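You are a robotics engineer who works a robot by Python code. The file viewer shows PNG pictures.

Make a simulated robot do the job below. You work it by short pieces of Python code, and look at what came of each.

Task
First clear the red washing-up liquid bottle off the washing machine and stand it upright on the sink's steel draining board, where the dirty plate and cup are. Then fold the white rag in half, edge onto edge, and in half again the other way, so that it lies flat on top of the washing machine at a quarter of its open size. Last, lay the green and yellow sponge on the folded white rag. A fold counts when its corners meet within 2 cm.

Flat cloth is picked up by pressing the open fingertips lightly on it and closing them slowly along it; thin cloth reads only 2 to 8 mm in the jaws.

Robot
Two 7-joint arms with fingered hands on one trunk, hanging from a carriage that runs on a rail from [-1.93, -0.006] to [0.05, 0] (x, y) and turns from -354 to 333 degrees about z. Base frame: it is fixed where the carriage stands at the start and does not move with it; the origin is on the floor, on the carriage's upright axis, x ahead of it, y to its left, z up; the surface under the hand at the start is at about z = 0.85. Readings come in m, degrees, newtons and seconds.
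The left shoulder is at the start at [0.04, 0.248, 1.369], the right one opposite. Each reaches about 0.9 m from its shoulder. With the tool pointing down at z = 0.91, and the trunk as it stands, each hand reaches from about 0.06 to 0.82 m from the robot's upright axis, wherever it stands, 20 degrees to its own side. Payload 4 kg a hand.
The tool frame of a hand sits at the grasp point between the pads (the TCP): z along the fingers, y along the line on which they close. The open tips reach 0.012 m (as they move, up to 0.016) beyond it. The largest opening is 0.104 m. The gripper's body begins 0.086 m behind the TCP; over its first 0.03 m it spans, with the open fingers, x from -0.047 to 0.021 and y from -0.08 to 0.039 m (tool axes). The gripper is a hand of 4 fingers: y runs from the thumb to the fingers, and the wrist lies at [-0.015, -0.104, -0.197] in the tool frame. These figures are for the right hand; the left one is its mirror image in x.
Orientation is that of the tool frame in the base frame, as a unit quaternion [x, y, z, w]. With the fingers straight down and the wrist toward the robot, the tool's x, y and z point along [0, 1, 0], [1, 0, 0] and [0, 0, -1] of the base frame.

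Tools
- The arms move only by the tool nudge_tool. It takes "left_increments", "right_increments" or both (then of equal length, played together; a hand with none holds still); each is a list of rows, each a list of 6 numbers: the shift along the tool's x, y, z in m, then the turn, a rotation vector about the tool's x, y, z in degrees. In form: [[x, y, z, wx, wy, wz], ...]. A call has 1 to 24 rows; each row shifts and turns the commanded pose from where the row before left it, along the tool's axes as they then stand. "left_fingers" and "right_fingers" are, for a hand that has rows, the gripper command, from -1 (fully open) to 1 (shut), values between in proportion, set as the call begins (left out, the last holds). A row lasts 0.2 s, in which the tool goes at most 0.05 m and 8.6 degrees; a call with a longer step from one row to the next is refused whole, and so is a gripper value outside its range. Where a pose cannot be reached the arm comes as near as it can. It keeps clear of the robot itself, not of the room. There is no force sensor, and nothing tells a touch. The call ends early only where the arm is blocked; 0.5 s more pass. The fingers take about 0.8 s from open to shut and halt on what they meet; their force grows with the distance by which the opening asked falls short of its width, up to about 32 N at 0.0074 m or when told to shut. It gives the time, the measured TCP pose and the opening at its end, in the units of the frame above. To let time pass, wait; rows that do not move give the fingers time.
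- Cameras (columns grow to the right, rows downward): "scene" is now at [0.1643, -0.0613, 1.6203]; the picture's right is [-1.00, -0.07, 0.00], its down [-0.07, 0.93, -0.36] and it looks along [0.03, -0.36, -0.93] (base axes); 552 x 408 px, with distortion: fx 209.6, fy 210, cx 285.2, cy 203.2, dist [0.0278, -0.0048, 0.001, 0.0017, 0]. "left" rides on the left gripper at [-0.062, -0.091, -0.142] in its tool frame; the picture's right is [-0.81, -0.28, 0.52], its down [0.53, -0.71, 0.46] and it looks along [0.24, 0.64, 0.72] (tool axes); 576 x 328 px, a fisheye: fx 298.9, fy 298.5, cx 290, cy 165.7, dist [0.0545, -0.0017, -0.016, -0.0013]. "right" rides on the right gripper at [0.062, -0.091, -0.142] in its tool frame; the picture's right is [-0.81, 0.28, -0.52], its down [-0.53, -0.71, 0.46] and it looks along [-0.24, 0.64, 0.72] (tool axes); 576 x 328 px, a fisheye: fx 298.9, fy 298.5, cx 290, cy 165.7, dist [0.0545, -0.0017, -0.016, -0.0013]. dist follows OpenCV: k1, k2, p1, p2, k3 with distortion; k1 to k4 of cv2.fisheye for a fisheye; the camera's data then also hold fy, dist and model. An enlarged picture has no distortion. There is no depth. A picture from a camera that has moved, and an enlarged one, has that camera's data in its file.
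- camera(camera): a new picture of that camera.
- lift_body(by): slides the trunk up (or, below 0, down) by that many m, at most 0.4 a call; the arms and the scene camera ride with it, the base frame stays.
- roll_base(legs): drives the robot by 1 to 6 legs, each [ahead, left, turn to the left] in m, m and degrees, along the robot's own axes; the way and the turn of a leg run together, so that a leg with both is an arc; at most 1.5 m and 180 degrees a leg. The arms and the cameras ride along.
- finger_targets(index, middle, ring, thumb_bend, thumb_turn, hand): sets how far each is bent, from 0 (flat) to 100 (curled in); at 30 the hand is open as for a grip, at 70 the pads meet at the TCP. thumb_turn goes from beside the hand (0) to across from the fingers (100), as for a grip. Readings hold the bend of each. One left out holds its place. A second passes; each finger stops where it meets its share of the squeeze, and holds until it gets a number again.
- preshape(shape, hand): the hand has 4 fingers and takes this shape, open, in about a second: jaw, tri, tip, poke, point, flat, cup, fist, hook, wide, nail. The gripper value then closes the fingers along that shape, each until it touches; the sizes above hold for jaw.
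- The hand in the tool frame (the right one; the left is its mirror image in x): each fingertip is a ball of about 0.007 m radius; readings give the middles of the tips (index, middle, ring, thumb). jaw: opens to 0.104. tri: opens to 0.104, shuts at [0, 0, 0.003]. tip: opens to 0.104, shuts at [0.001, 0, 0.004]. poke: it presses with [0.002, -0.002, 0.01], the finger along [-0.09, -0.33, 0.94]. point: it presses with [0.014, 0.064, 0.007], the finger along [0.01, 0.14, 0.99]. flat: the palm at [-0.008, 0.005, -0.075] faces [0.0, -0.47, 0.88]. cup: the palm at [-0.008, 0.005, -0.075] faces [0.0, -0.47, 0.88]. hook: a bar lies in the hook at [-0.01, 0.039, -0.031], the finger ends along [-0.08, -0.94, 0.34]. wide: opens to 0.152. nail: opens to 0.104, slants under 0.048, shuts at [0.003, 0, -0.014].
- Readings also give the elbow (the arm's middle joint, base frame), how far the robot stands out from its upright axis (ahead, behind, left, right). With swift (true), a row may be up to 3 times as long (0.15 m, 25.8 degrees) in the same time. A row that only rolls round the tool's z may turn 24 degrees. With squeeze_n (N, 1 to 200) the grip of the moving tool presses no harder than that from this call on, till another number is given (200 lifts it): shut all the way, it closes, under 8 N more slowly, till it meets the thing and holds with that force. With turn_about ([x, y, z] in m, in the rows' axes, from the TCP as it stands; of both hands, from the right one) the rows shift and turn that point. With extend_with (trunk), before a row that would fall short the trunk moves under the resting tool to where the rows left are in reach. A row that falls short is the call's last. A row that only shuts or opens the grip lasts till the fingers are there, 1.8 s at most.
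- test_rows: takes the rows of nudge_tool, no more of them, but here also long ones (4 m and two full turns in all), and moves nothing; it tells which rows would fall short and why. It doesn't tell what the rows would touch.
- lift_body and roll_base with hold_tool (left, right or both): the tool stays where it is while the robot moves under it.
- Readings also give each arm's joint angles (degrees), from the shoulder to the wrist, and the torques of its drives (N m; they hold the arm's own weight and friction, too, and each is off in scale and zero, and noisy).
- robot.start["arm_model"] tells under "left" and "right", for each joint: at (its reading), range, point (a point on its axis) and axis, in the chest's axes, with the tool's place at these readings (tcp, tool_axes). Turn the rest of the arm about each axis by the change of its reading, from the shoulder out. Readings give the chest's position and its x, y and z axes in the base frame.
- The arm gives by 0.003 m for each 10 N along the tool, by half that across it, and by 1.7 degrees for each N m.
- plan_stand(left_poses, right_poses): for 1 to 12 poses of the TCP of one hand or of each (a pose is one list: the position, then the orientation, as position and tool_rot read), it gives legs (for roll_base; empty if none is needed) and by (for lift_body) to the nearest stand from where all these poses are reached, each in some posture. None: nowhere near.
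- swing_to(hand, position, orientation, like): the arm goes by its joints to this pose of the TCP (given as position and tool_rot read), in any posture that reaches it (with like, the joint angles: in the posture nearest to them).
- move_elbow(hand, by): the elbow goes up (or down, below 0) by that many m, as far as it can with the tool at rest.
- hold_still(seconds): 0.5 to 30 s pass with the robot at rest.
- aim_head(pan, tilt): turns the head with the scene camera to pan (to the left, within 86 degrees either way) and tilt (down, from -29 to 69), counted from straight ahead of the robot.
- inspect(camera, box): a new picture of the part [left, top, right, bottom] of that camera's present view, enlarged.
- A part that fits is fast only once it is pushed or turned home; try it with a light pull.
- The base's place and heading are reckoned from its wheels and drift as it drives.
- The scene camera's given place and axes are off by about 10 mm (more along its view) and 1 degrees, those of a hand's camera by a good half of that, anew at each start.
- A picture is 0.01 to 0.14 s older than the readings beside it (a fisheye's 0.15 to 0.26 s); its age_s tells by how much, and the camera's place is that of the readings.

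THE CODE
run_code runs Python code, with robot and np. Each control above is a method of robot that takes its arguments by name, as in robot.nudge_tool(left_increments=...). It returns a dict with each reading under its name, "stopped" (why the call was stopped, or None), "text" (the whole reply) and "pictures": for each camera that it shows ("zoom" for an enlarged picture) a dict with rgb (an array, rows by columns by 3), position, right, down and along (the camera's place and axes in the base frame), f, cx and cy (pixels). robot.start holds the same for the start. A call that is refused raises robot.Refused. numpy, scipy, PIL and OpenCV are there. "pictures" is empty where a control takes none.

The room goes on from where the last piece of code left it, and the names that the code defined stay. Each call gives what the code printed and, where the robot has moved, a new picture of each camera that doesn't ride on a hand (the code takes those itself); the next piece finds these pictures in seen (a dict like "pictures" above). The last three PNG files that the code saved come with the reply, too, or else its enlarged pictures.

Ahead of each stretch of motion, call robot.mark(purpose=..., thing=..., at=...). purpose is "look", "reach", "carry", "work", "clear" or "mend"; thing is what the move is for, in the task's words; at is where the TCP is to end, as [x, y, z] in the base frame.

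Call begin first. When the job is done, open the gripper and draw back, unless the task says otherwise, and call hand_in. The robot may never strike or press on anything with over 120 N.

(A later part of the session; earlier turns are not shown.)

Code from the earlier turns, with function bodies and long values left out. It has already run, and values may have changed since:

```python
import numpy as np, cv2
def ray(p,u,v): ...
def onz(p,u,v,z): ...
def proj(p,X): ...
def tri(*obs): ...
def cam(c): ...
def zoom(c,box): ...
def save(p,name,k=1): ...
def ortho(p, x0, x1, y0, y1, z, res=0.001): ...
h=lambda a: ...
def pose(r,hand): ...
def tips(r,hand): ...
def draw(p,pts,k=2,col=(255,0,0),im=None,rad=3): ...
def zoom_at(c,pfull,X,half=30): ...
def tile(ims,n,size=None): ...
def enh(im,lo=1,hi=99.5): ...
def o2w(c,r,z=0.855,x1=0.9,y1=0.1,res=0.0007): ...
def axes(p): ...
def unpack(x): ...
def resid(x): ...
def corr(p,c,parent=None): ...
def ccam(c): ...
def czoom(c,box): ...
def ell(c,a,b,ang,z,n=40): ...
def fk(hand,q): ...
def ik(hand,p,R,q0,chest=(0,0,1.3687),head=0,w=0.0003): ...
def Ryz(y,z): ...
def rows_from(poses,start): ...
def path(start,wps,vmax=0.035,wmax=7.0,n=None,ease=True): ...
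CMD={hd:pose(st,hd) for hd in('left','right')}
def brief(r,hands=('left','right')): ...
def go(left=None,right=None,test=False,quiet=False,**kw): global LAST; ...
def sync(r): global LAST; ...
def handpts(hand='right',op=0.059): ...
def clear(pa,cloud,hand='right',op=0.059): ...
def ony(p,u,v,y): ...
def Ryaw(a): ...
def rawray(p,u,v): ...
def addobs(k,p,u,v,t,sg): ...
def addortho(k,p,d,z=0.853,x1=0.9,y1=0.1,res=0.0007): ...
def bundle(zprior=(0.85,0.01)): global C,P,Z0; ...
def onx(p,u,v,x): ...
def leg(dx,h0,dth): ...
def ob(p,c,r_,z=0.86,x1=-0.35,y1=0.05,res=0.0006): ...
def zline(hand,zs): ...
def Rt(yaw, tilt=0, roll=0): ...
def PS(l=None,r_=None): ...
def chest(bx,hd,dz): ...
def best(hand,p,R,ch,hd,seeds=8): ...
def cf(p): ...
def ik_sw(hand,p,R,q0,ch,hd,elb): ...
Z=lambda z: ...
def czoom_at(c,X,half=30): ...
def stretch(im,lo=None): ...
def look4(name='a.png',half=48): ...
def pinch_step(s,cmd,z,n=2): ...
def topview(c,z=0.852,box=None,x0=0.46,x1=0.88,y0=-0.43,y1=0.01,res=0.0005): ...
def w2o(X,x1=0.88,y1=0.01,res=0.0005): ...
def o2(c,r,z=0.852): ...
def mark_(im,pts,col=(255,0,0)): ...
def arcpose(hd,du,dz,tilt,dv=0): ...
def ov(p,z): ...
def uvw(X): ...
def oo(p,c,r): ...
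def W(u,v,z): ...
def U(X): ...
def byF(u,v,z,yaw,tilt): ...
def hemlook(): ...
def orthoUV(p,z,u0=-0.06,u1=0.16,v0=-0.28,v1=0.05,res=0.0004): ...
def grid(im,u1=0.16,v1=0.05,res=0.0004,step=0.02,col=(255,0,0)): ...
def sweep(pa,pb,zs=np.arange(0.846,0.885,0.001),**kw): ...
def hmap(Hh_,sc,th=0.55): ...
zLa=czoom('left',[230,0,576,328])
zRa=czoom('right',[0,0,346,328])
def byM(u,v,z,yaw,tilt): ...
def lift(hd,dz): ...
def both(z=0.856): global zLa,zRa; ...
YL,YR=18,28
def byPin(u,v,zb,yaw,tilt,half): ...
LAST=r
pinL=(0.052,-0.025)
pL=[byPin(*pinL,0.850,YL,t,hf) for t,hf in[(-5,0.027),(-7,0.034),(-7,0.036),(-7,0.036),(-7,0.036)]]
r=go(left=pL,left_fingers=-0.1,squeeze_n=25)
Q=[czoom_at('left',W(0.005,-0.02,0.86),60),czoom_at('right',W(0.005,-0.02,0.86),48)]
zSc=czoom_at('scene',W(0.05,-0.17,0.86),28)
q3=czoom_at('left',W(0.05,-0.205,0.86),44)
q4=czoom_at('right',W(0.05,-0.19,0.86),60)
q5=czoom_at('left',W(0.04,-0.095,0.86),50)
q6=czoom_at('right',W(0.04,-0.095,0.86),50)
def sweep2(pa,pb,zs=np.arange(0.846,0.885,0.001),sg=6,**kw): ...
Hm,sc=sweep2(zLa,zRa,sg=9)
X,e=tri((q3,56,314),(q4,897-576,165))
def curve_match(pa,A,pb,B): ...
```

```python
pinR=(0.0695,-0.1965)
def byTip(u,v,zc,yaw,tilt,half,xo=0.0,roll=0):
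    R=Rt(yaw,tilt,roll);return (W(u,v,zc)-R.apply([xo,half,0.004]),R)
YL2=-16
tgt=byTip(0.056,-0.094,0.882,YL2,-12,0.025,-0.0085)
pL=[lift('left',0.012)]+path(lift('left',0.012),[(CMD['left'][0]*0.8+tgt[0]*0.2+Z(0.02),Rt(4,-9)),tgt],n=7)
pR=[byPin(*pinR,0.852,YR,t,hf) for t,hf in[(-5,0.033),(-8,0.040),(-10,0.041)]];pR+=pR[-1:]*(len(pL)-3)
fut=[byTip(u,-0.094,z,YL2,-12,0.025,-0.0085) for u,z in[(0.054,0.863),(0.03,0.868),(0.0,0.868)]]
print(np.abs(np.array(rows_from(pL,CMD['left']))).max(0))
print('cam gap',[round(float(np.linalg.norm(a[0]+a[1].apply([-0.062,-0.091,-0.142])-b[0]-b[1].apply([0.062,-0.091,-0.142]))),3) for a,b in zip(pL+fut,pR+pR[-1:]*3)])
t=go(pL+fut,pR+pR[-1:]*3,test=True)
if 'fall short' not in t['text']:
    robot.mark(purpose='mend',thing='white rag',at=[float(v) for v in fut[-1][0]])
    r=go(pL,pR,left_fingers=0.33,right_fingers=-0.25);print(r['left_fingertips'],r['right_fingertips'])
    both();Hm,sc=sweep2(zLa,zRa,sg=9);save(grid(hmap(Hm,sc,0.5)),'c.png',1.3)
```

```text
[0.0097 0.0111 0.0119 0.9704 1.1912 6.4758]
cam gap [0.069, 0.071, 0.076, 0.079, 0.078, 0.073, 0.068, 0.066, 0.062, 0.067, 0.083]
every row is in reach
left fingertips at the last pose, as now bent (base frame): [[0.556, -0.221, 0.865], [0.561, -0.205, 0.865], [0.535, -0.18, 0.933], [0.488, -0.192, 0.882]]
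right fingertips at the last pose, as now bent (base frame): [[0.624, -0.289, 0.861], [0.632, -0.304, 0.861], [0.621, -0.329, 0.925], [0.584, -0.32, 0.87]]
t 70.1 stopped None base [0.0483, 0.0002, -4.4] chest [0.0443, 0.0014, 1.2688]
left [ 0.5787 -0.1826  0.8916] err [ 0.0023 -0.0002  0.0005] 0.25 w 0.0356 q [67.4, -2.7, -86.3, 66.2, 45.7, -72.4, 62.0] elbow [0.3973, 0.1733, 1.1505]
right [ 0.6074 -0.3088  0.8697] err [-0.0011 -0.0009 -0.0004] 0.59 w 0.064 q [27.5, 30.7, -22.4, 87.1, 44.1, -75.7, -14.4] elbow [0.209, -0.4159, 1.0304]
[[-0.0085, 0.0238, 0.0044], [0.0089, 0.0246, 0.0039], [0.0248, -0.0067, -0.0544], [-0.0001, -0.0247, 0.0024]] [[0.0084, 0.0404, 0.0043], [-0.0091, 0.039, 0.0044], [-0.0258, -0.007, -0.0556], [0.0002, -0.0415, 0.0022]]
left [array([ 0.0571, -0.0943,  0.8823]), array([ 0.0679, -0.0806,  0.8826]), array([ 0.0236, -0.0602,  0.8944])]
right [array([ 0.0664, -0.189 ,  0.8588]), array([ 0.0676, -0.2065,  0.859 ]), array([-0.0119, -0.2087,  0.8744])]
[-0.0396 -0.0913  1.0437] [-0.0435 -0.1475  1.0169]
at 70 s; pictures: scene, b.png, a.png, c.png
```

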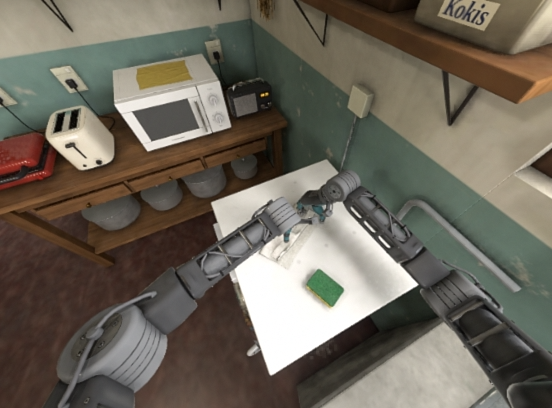

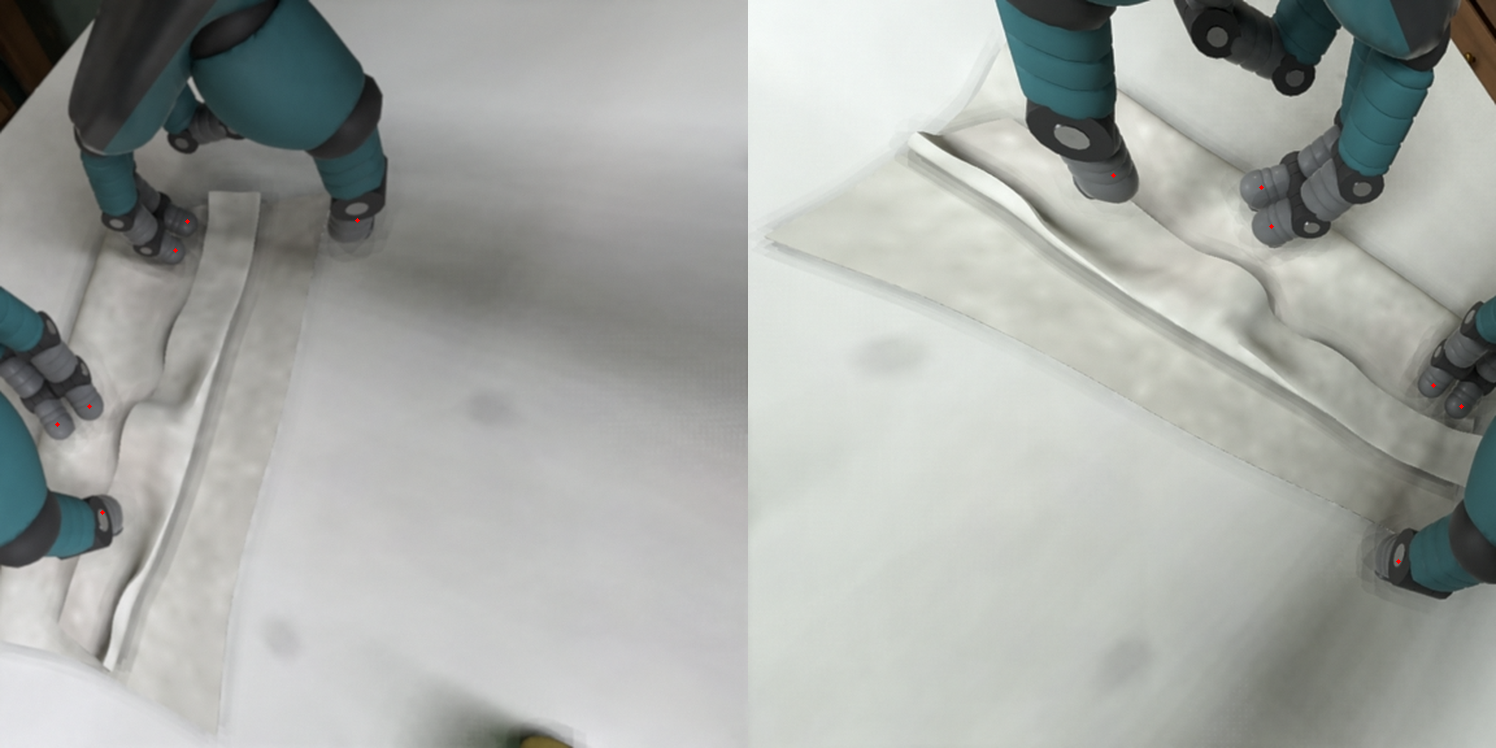

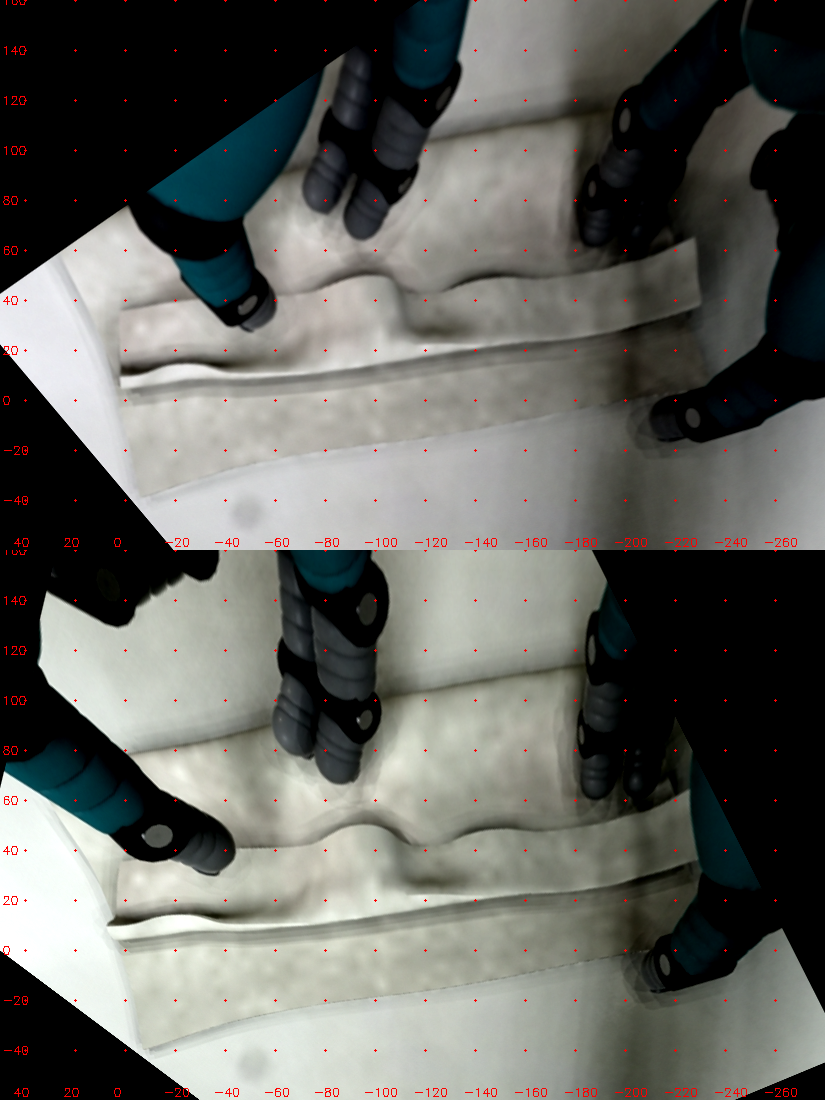

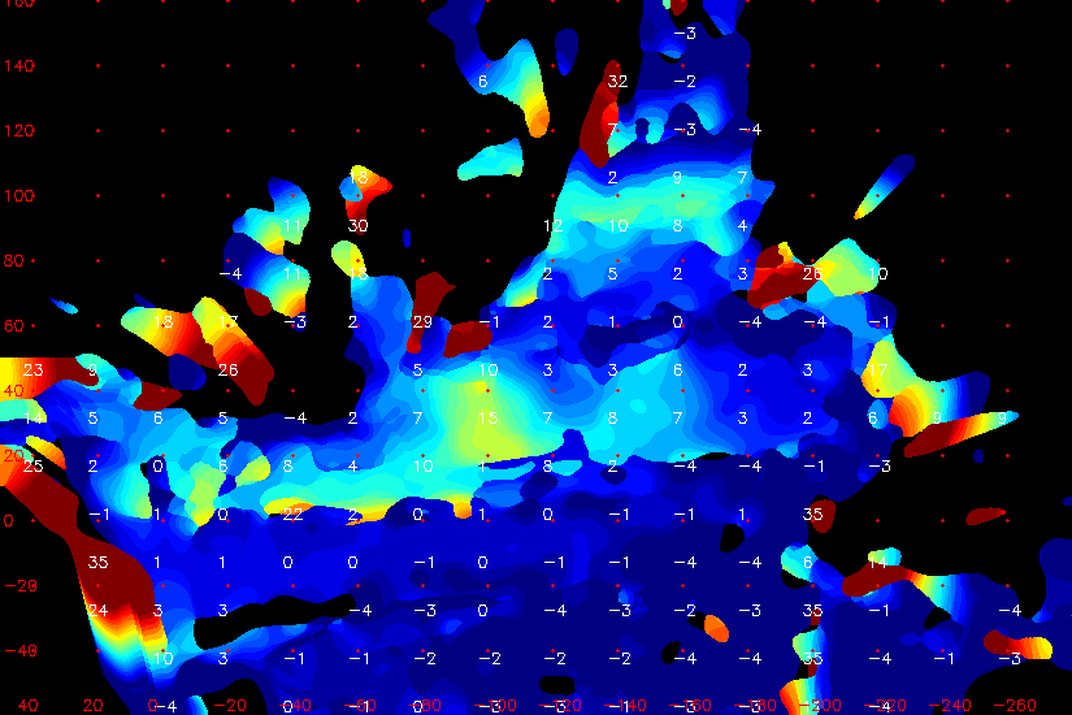

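```python
sc_=lambda L_:[byTip(u,v,z,YL2,-12,0.0243,-0.0085) for u,v,z in L_]
r=go(left=sc_([(0.056,-0.095,0.872),(0.055,-0.095,0.864),(0.052,-0.095,0.861),(0.046,-0.095,0.861),(0.040,-0.095,0.862),(0.034,-0.095,0.865)]))
both();Q=[czoom_at('left',W(0.03,-0.095,0.865),60),czoom_at('right',W(0.03,-0.095,0.865),60)]
save(np.hstack([cv2.resize(stretch(q['rgb'],(30,235)),(720,720),interpolation=cv2.INTER_CUBIC) for q in Q]),'c.png')
```

```text
t 71.7 stopped None base [0.0483, 0.0002, -4.5] chest [0.0443, 0.0013, 1.2688]
left [ 0.557  -0.1912  0.8735] err [ 0.0004 -0.0004 -0.0005] 0.3 w 0.0356 q [65.3, -3.7, -87.4, 67.2, 43.1, -72.5, 64.7] elbow [0.3899, 0.1699, 1.1342]
left [array([ 0.0338, -0.0952,  0.8643]), array([ 0.0446, -0.0815,  0.8645]), array([ 0.0003, -0.0611,  0.8763])]
right [array([ 0.0649, -0.1894,  0.86  ]), array([ 0.0687, -0.2059,  0.859 ]), array([-0.0122, -0.2091,  0.8744])]
[-0.0628 -0.0937  1.0259] [-0.0436 -0.1478  1.0171]
at 72 s; pictures: scene, b.png, a.png, c.png
```

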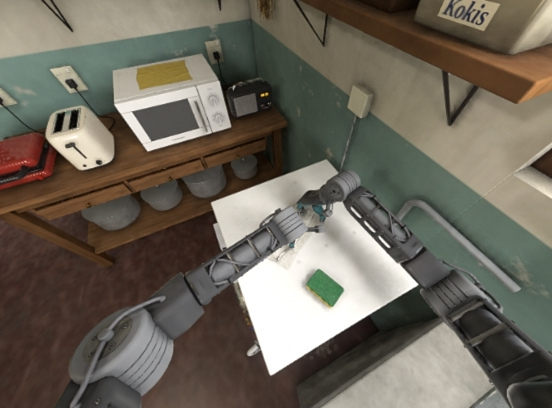

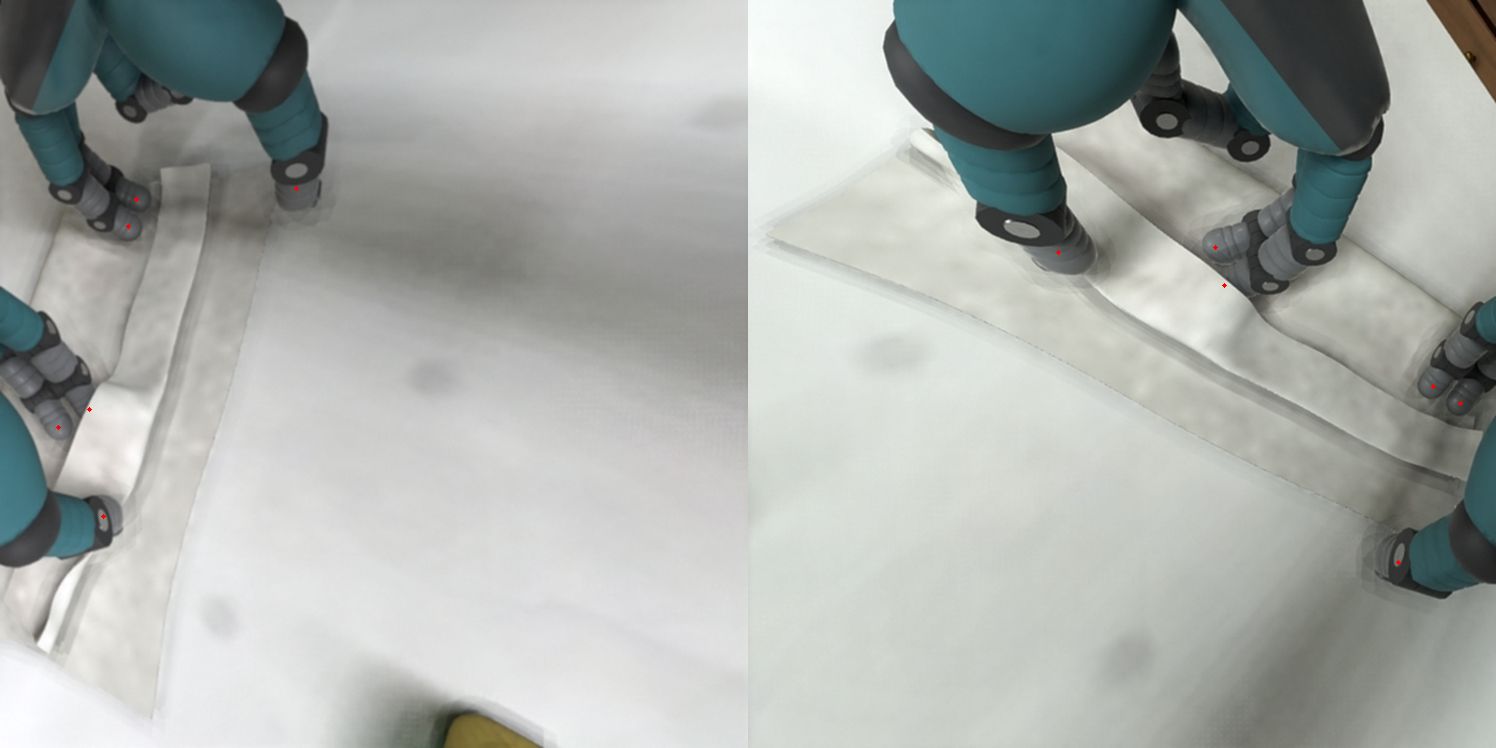

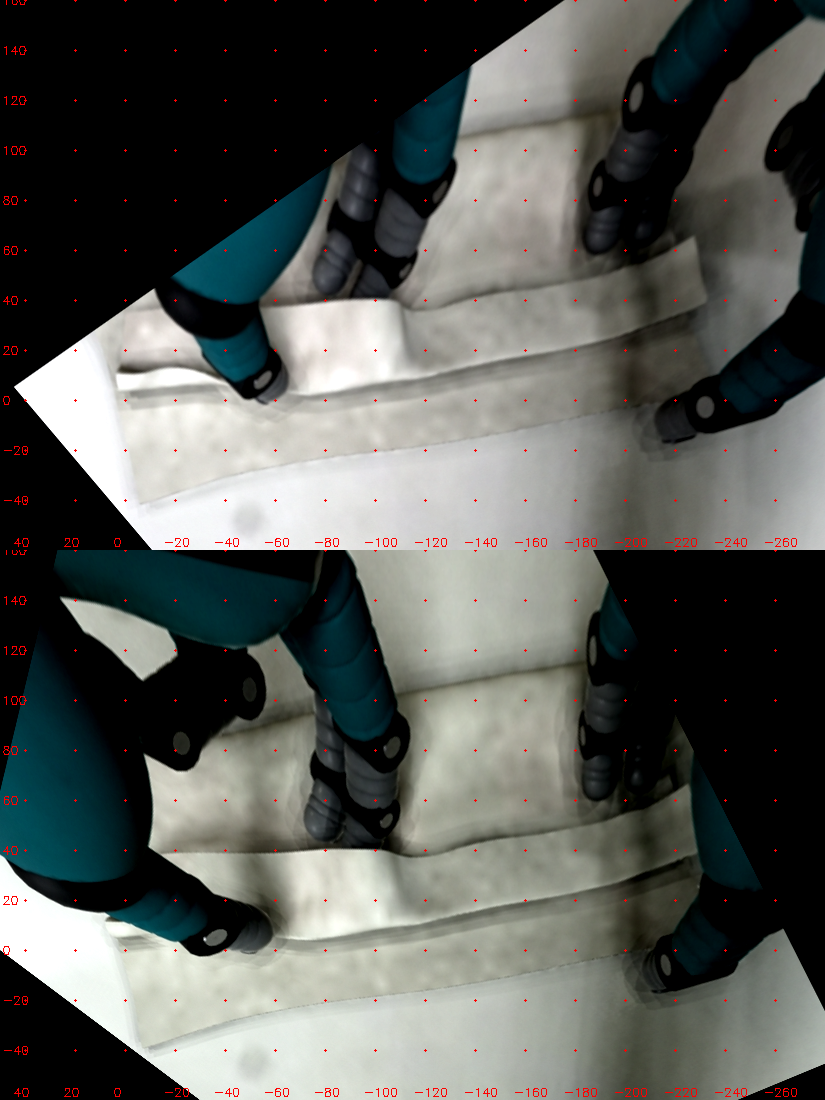

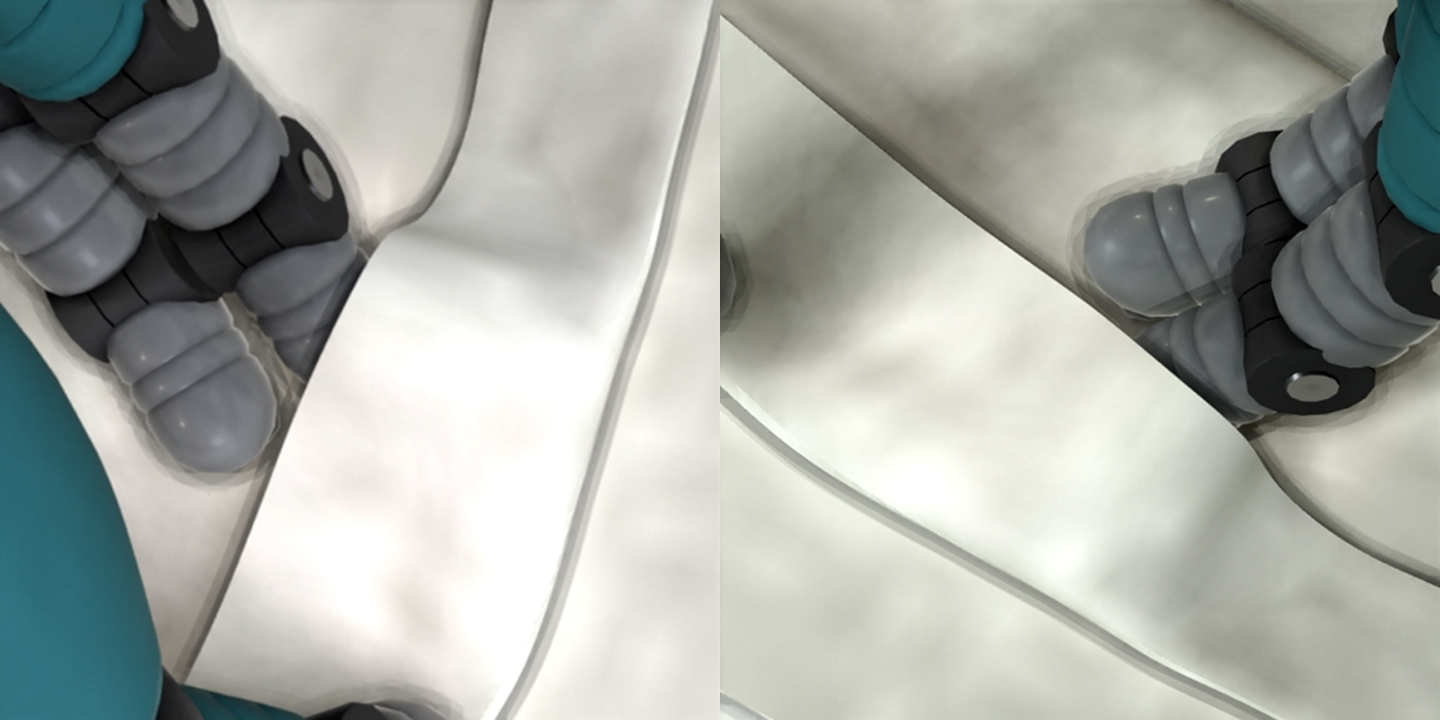

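```python
pL=[byTip(u,v,z,YL2,t,0.0243,-0.0085) for u,v,z,t in[(0.027,-0.095,0.868,-15),(0.019,-0.095,0.872,-18),(0.010,-0.095,0.875,-21),(0.0,-0.095,0.875,-23),(-0.010,-0.095,0.872,-23),(-0.018,-0.095,0.869,-23)]]
b=CMD['right'];print('cam gap',[round(float(np.linalg.norm(a[0]+a[1].apply([-0.062,-0.091,-0.142])-b[0]-b[1].apply([0.062,-0.091,-0.142]))),3) for a in pL])
t=go(left=pL,test=True)
if 'fall short' not in t['text']:
    r=go(left=pL);both()
    p_,im=topview('scene',x0=0.40,x1=0.88);save(stretch(im,(80,255)),'c.png')
```

```text
cam gap [0.06, 0.058, 0.057, 0.057, 0.061, 0.065]
every row is in reach
left fingertips at the last pose, as now bent (base frame): [[0.527, -0.225, 0.869], [0.532, -0.207, 0.869], [0.531, -0.19, 0.935], [0.487, -0.204, 0.889]]
t 73.5 stopped None base [0.0483, 0.0002, -4.4] chest [0.0442, 0.0014, 1.2688]
left [ 0.5101 -0.21    0.8805] err [ 0.0005 -0.0013 -0.0017] 0.32 w 0.0356 q [65.4, -8.9, -85.4, 62.9, 52.0, -79.3, 61.8] elbow [0.3847, 0.1417, 1.1397]
left [array([-0.0184, -0.0961,  0.8673]), array([-0.0076, -0.0824,  0.8674]), array([-0.0494, -0.0638,  0.8878])]
right [array([ 0.0661, -0.1879,  0.8589]), array([ 0.0683, -0.206 ,  0.8586]), array([-0.0122, -0.2088,  0.8741])]
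[-0.0883 -0.1128  1.0419] [-0.0436 -0.1478  1.0171]
at 74 s; pictures: scene, b.png, a.png, c.png
```

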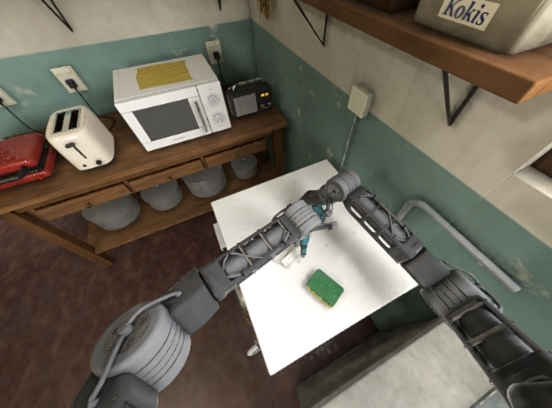

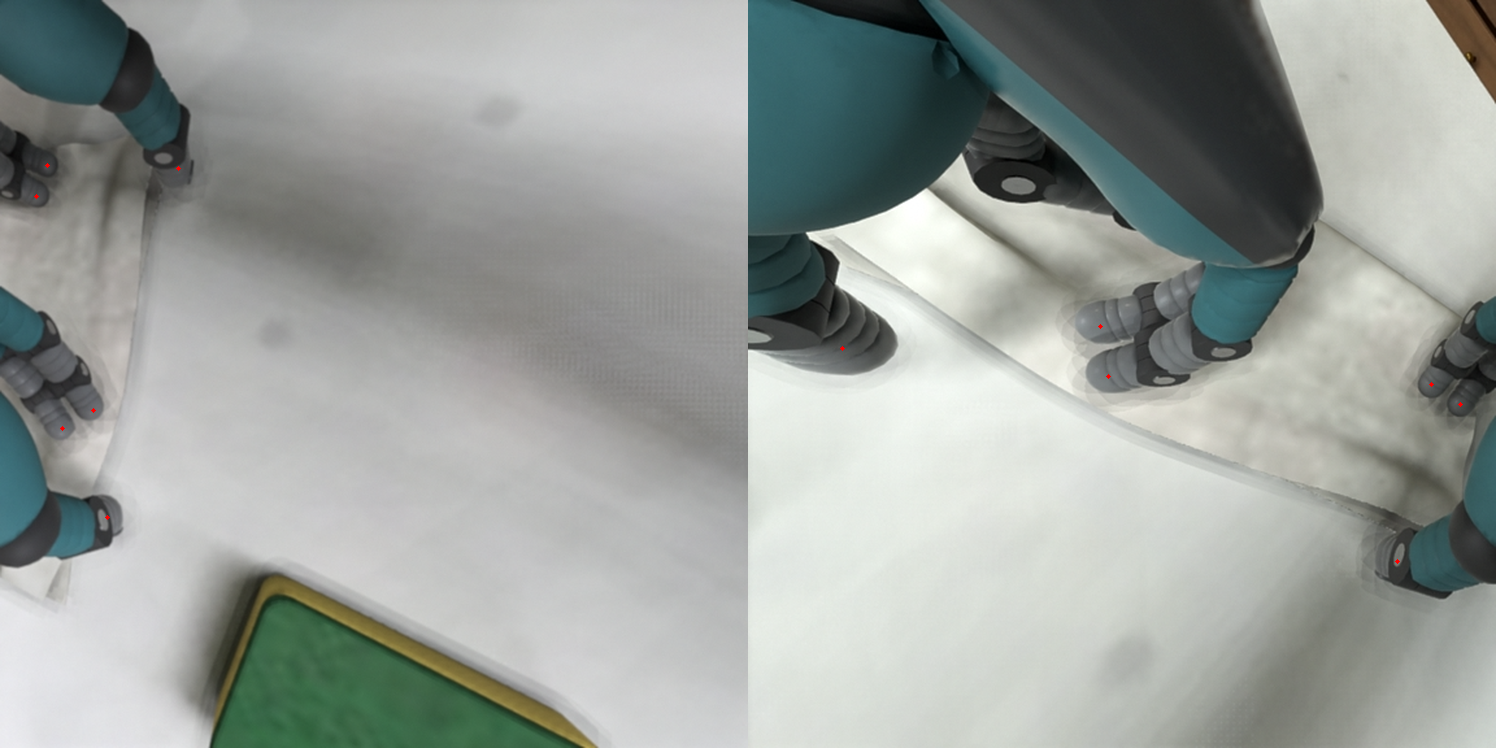

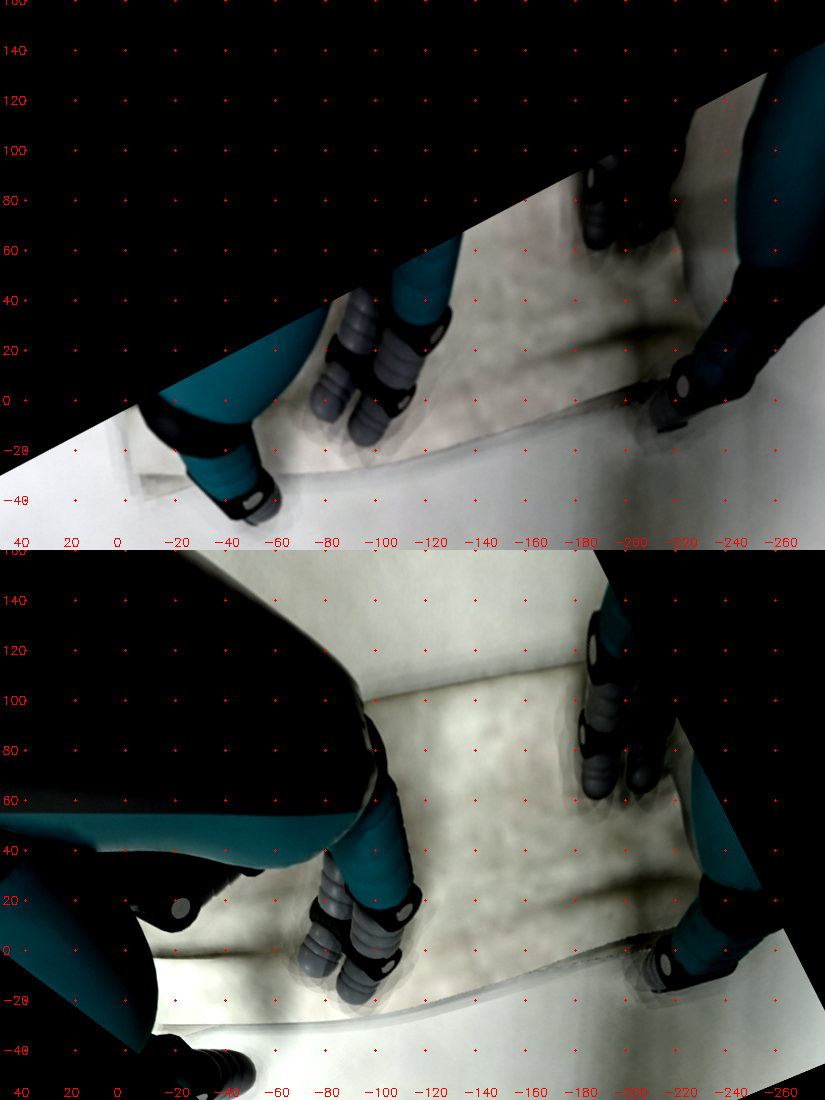

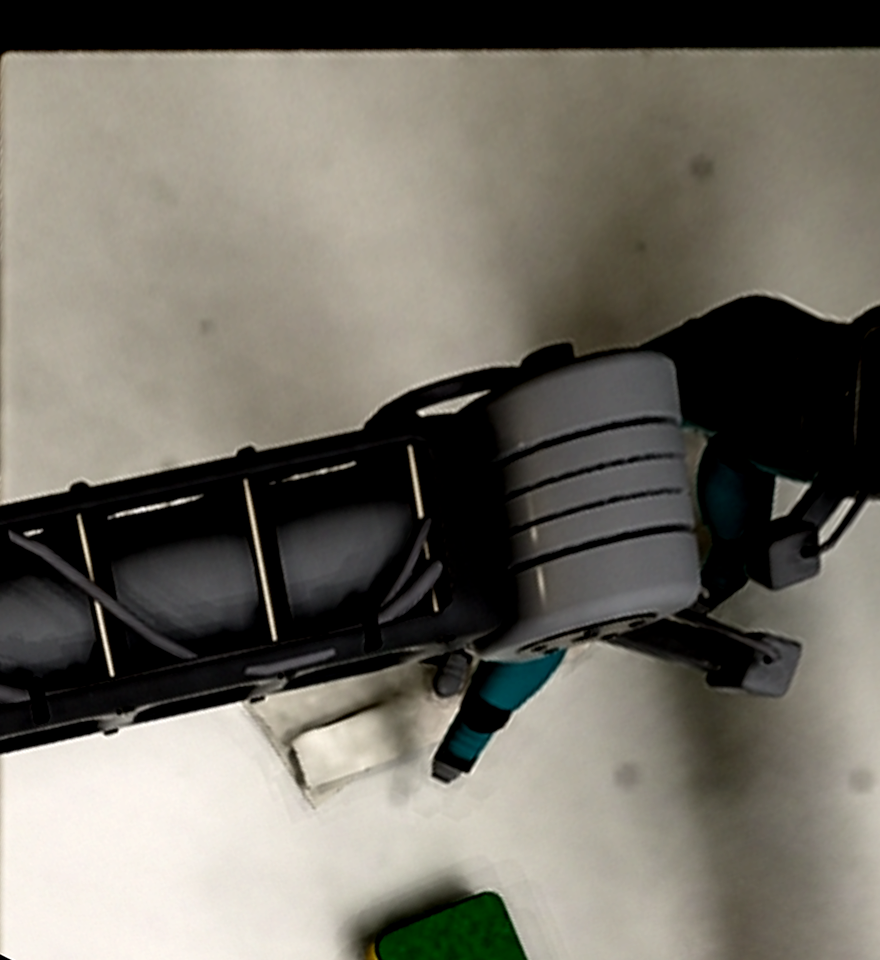

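```python
robot.mark(purpose='clear',thing='white rag',at=[0.60,-0.32,0.97])
tl_=(np.array([0.46,-0.04,0.99]),Rt(-5,0));tr_=(np.array([0.615,-0.335,0.975]),Rt(15,0))
pL=path(CMD['left'],[(CMD['left'][0]+Z(0.03),CMD['left'][1]),tl_],n=8);pR=path(CMD['right'],[(CMD['right'][0]+Z(0.03),CMD['right'][1]),tr_],n=8)
t=go(pL,pR,test=True)
if 'fall short' not in t['text']:
    r=go(pL,pR,right_fingers=0.38,left_fingers=0.33)
    zLa=czoom('left',[260,0,576,328]);zRa=czoom('right',[0,0,320,328])
    save(np.hstack([zLa['rgb'],zRa['rgb']]),'b.png',1.3)
    p_,im=topview('scene',x0=0.40,x1=0.78,y0=-0.40,y1=-0.02)
    kw=dict(u0=-0.08,u1=0.16,v0=-0.28,v1=0.07)
    save(np.vstack([grid(stretch(orthoUV(q,0.854,**kw),(100,245)),v1=0.07) for q in(zLa,zRa)]),'a.png');save(grid(stretch(orthoUV(p_,0.854,**kw),(100,255)),v1=0.07),'c.png')
```

```text
every row is in reach
left fingertips at the last pose, as now bent (base frame): [[0.483, -0.053, 0.986], [0.485, -0.035, 0.986], [0.455, -0.016, 1.045], [0.435, -0.039, 0.987]]
right fingertips at the last pose, as now bent (base frame): [[0.65, -0.316, 0.97], [0.654, -0.332, 0.97], [0.613, -0.361, 1.03], [0.574, -0.346, 0.971]]
t 75.7 stopped None base [0.0483, 0.0003, -4.5] chest [0.0432, 0.0003, 1.2678]
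left [ 0.4582 -0.0418  0.9894] err [-0.0018 -0.0018 -0.0006] 0.25 w 0.0356 q [74.5, 25.2, -91.1, 123.8, 37.1, -95.9, 95.7] elbow [0.4025, 0.3329, 1.186]
right [ 0.6124 -0.3348  0.9737] err [-0.0026  0.0002 -0.0013] 0.28 w 0.0335 q [25.9, 34.8, -13.6, 100.8, 42.1, -78.8, -0.3] elbow [0.1962, -0.4436, 1.0357]
at 76 s; pictures: scene, b.png, a.png, c.png
```

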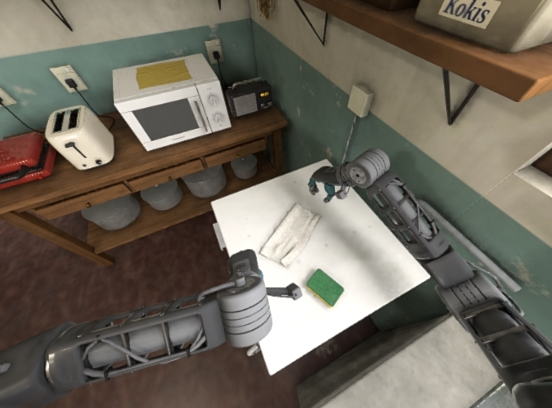

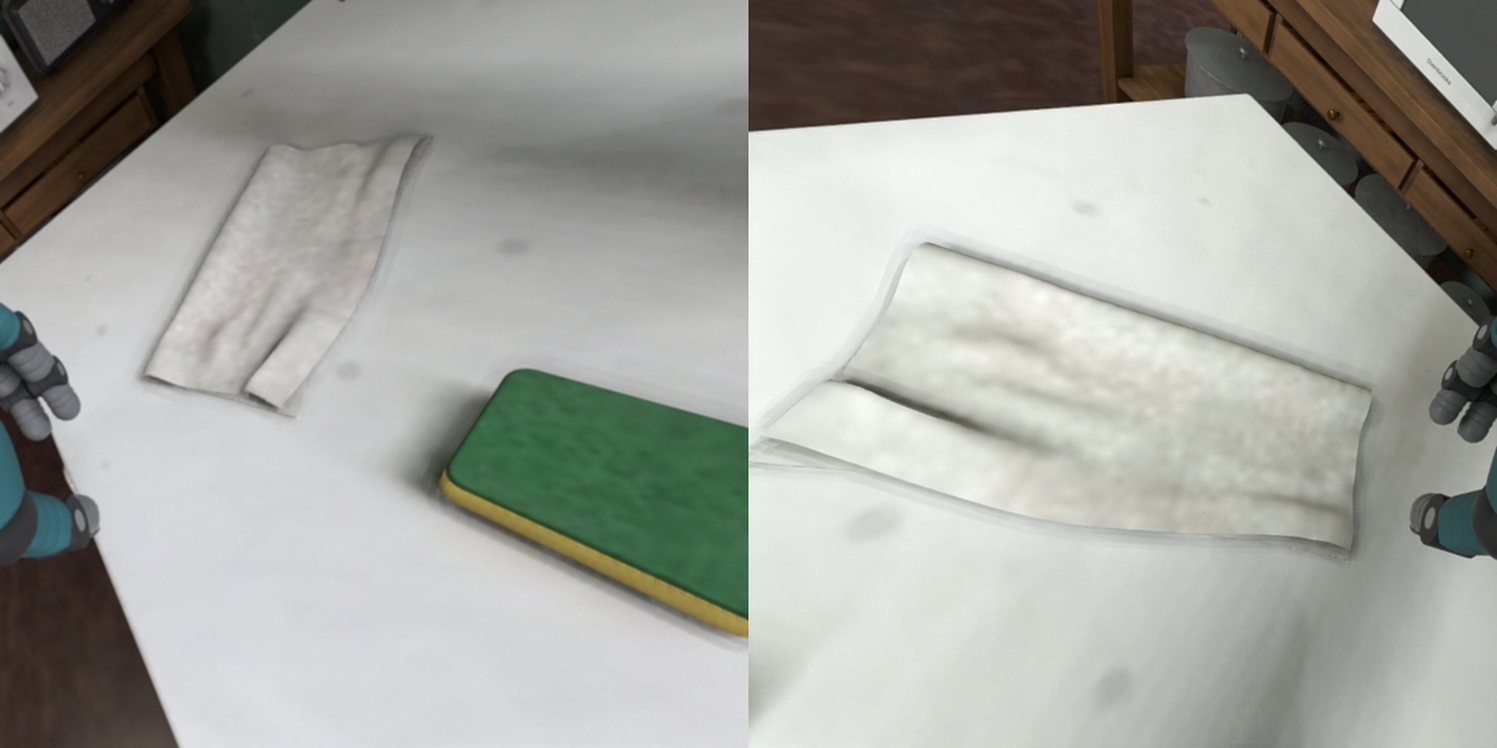

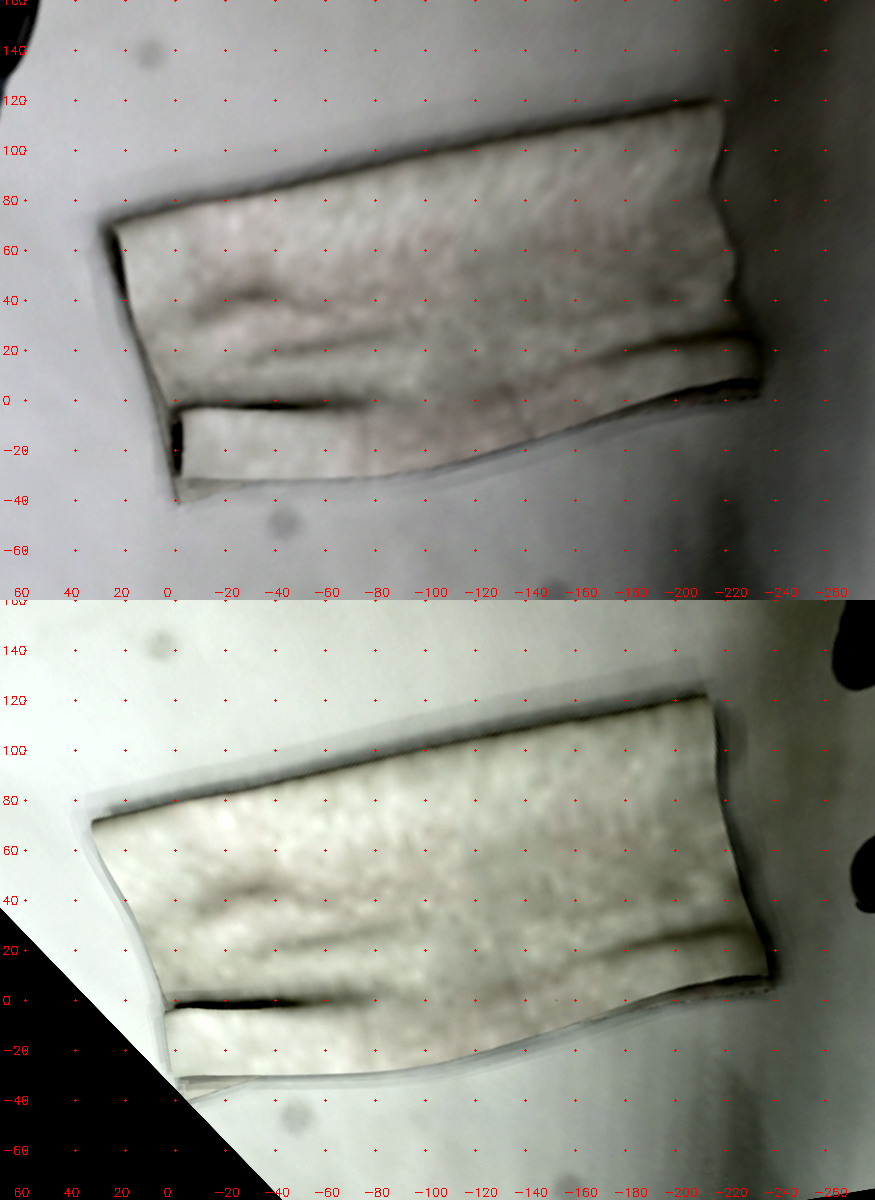

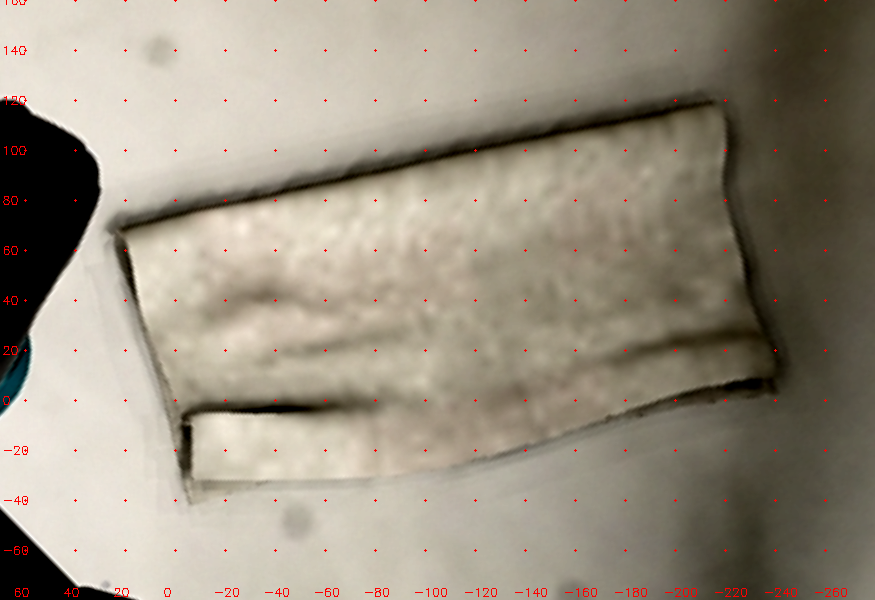

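```python
Q=[czoom_at('left',W(-0.012,-0.012,0.857),26),czoom_at('scene',W(-0.005,-0.02,0.857),16),czoom_at('left',W(0.05,-0.22,0.857),34),czoom_at('right',W(0.06,-0.215,0.857),60)]
save(tile([stretch(q['rgb'],(70,245)) for q in Q],2,(576,576)),'a.png')
Hm,sc=sweep2(zLa,zRa,sg=9,**kw);save(grid(hmap(Hm,sc,0.45),v1=0.07),'c.png',1.3)
```

```text
at 76 s; pictures: a.png, c.png
```

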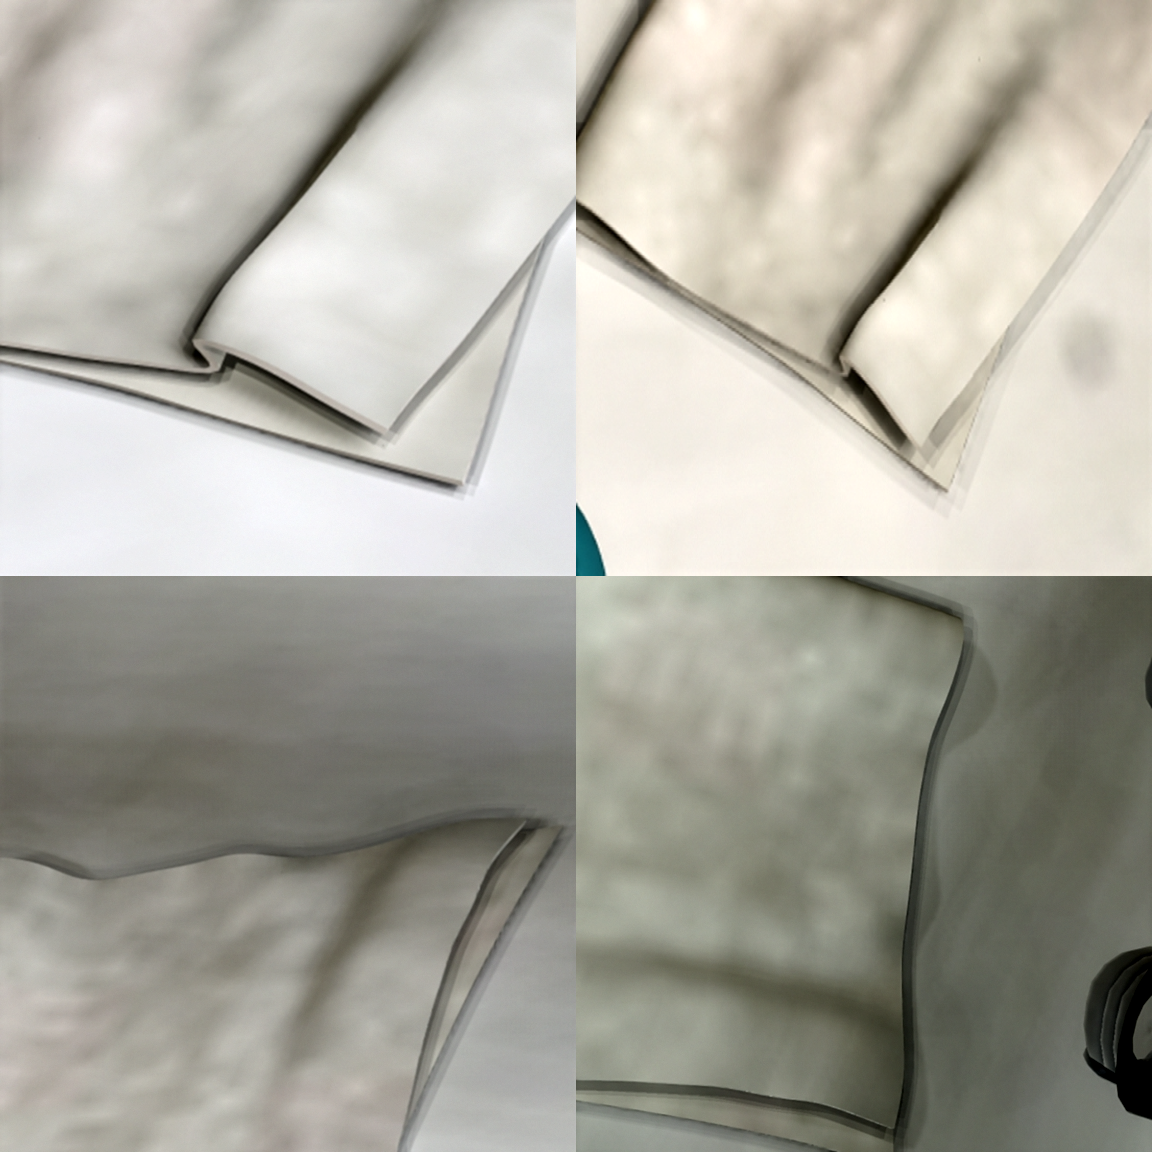

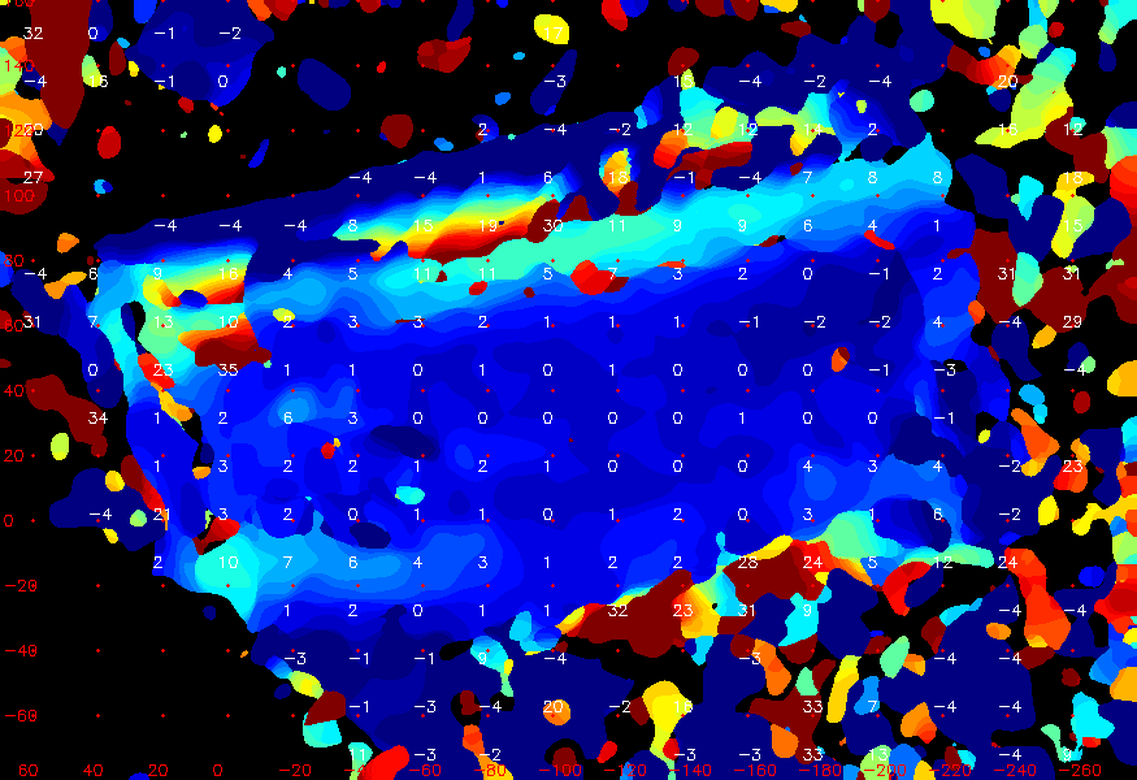

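```python
def byF2(u,v,zc,yaw=22,tilt=-14): return byTip(u,v,zc,yaw,tilt,0.0243,0.0)
a0=byF2(0.020,-0.019,0.885)
pL=path(CMD['left'],[a0,byF2(0.016,-0.019,0.866)],vmax=0.03)
pL+=[byF2(u,v,z) for u,v,z in[(0.010,-0.019,0.8635),(0.002,-0.020,0.8625),(-0.007,-0.021,0.862),(-0.016,-0.022,0.862),(-0.025,-0.023,0.862),(-0.032,-0.024,0.865),(-0.034,-0.024,0.88),(-0.028,-0.02,0.90)]]
print(len(pL));t=go(left=pL,test=True)
if 'fall short' not in t['text']:
    robot.mark(purpose='mend',thing='white rag',at=[float(v) for v in pL[-3][0]])
    r=go(left=pL)
    zLa=czoom('left',[260,0,576,328]);zRa=czoom('right',[0,0,320,328])
    save(np.hstack([zLa['rgb'],zRa['rgb']]),'b.png',1.3)
    save(np.vstack([grid(stretch(orthoUV(q,0.854,**kw),(100,245)),v1=0.07) for q in(zLa,zRa)]),'a.png')
```

```text
15
every row is in reach
left fingertips at the last pose, as now bent (base frame): [[0.496, -0.165, 0.9], [0.489, -0.149, 0.9], [0.469, -0.14, 0.964], [0.449, -0.175, 0.913]]
t 79.1 stopped None base [0.0483, 0.0002, -4.4] chest [0.0436, 0.0013, 1.2681]
left [ 0.4728 -0.1634  0.9096] err [ 0.0008  0.0002 -0.0002] 0.15 w 0.0356 q [64.7, -2.0, -87.1, 84.9, 42.9, -99.8, 110.2] elbow [0.3919, 0.1821, 1.1313]
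at 79 s; pictures: scene, b.png, a.png
```

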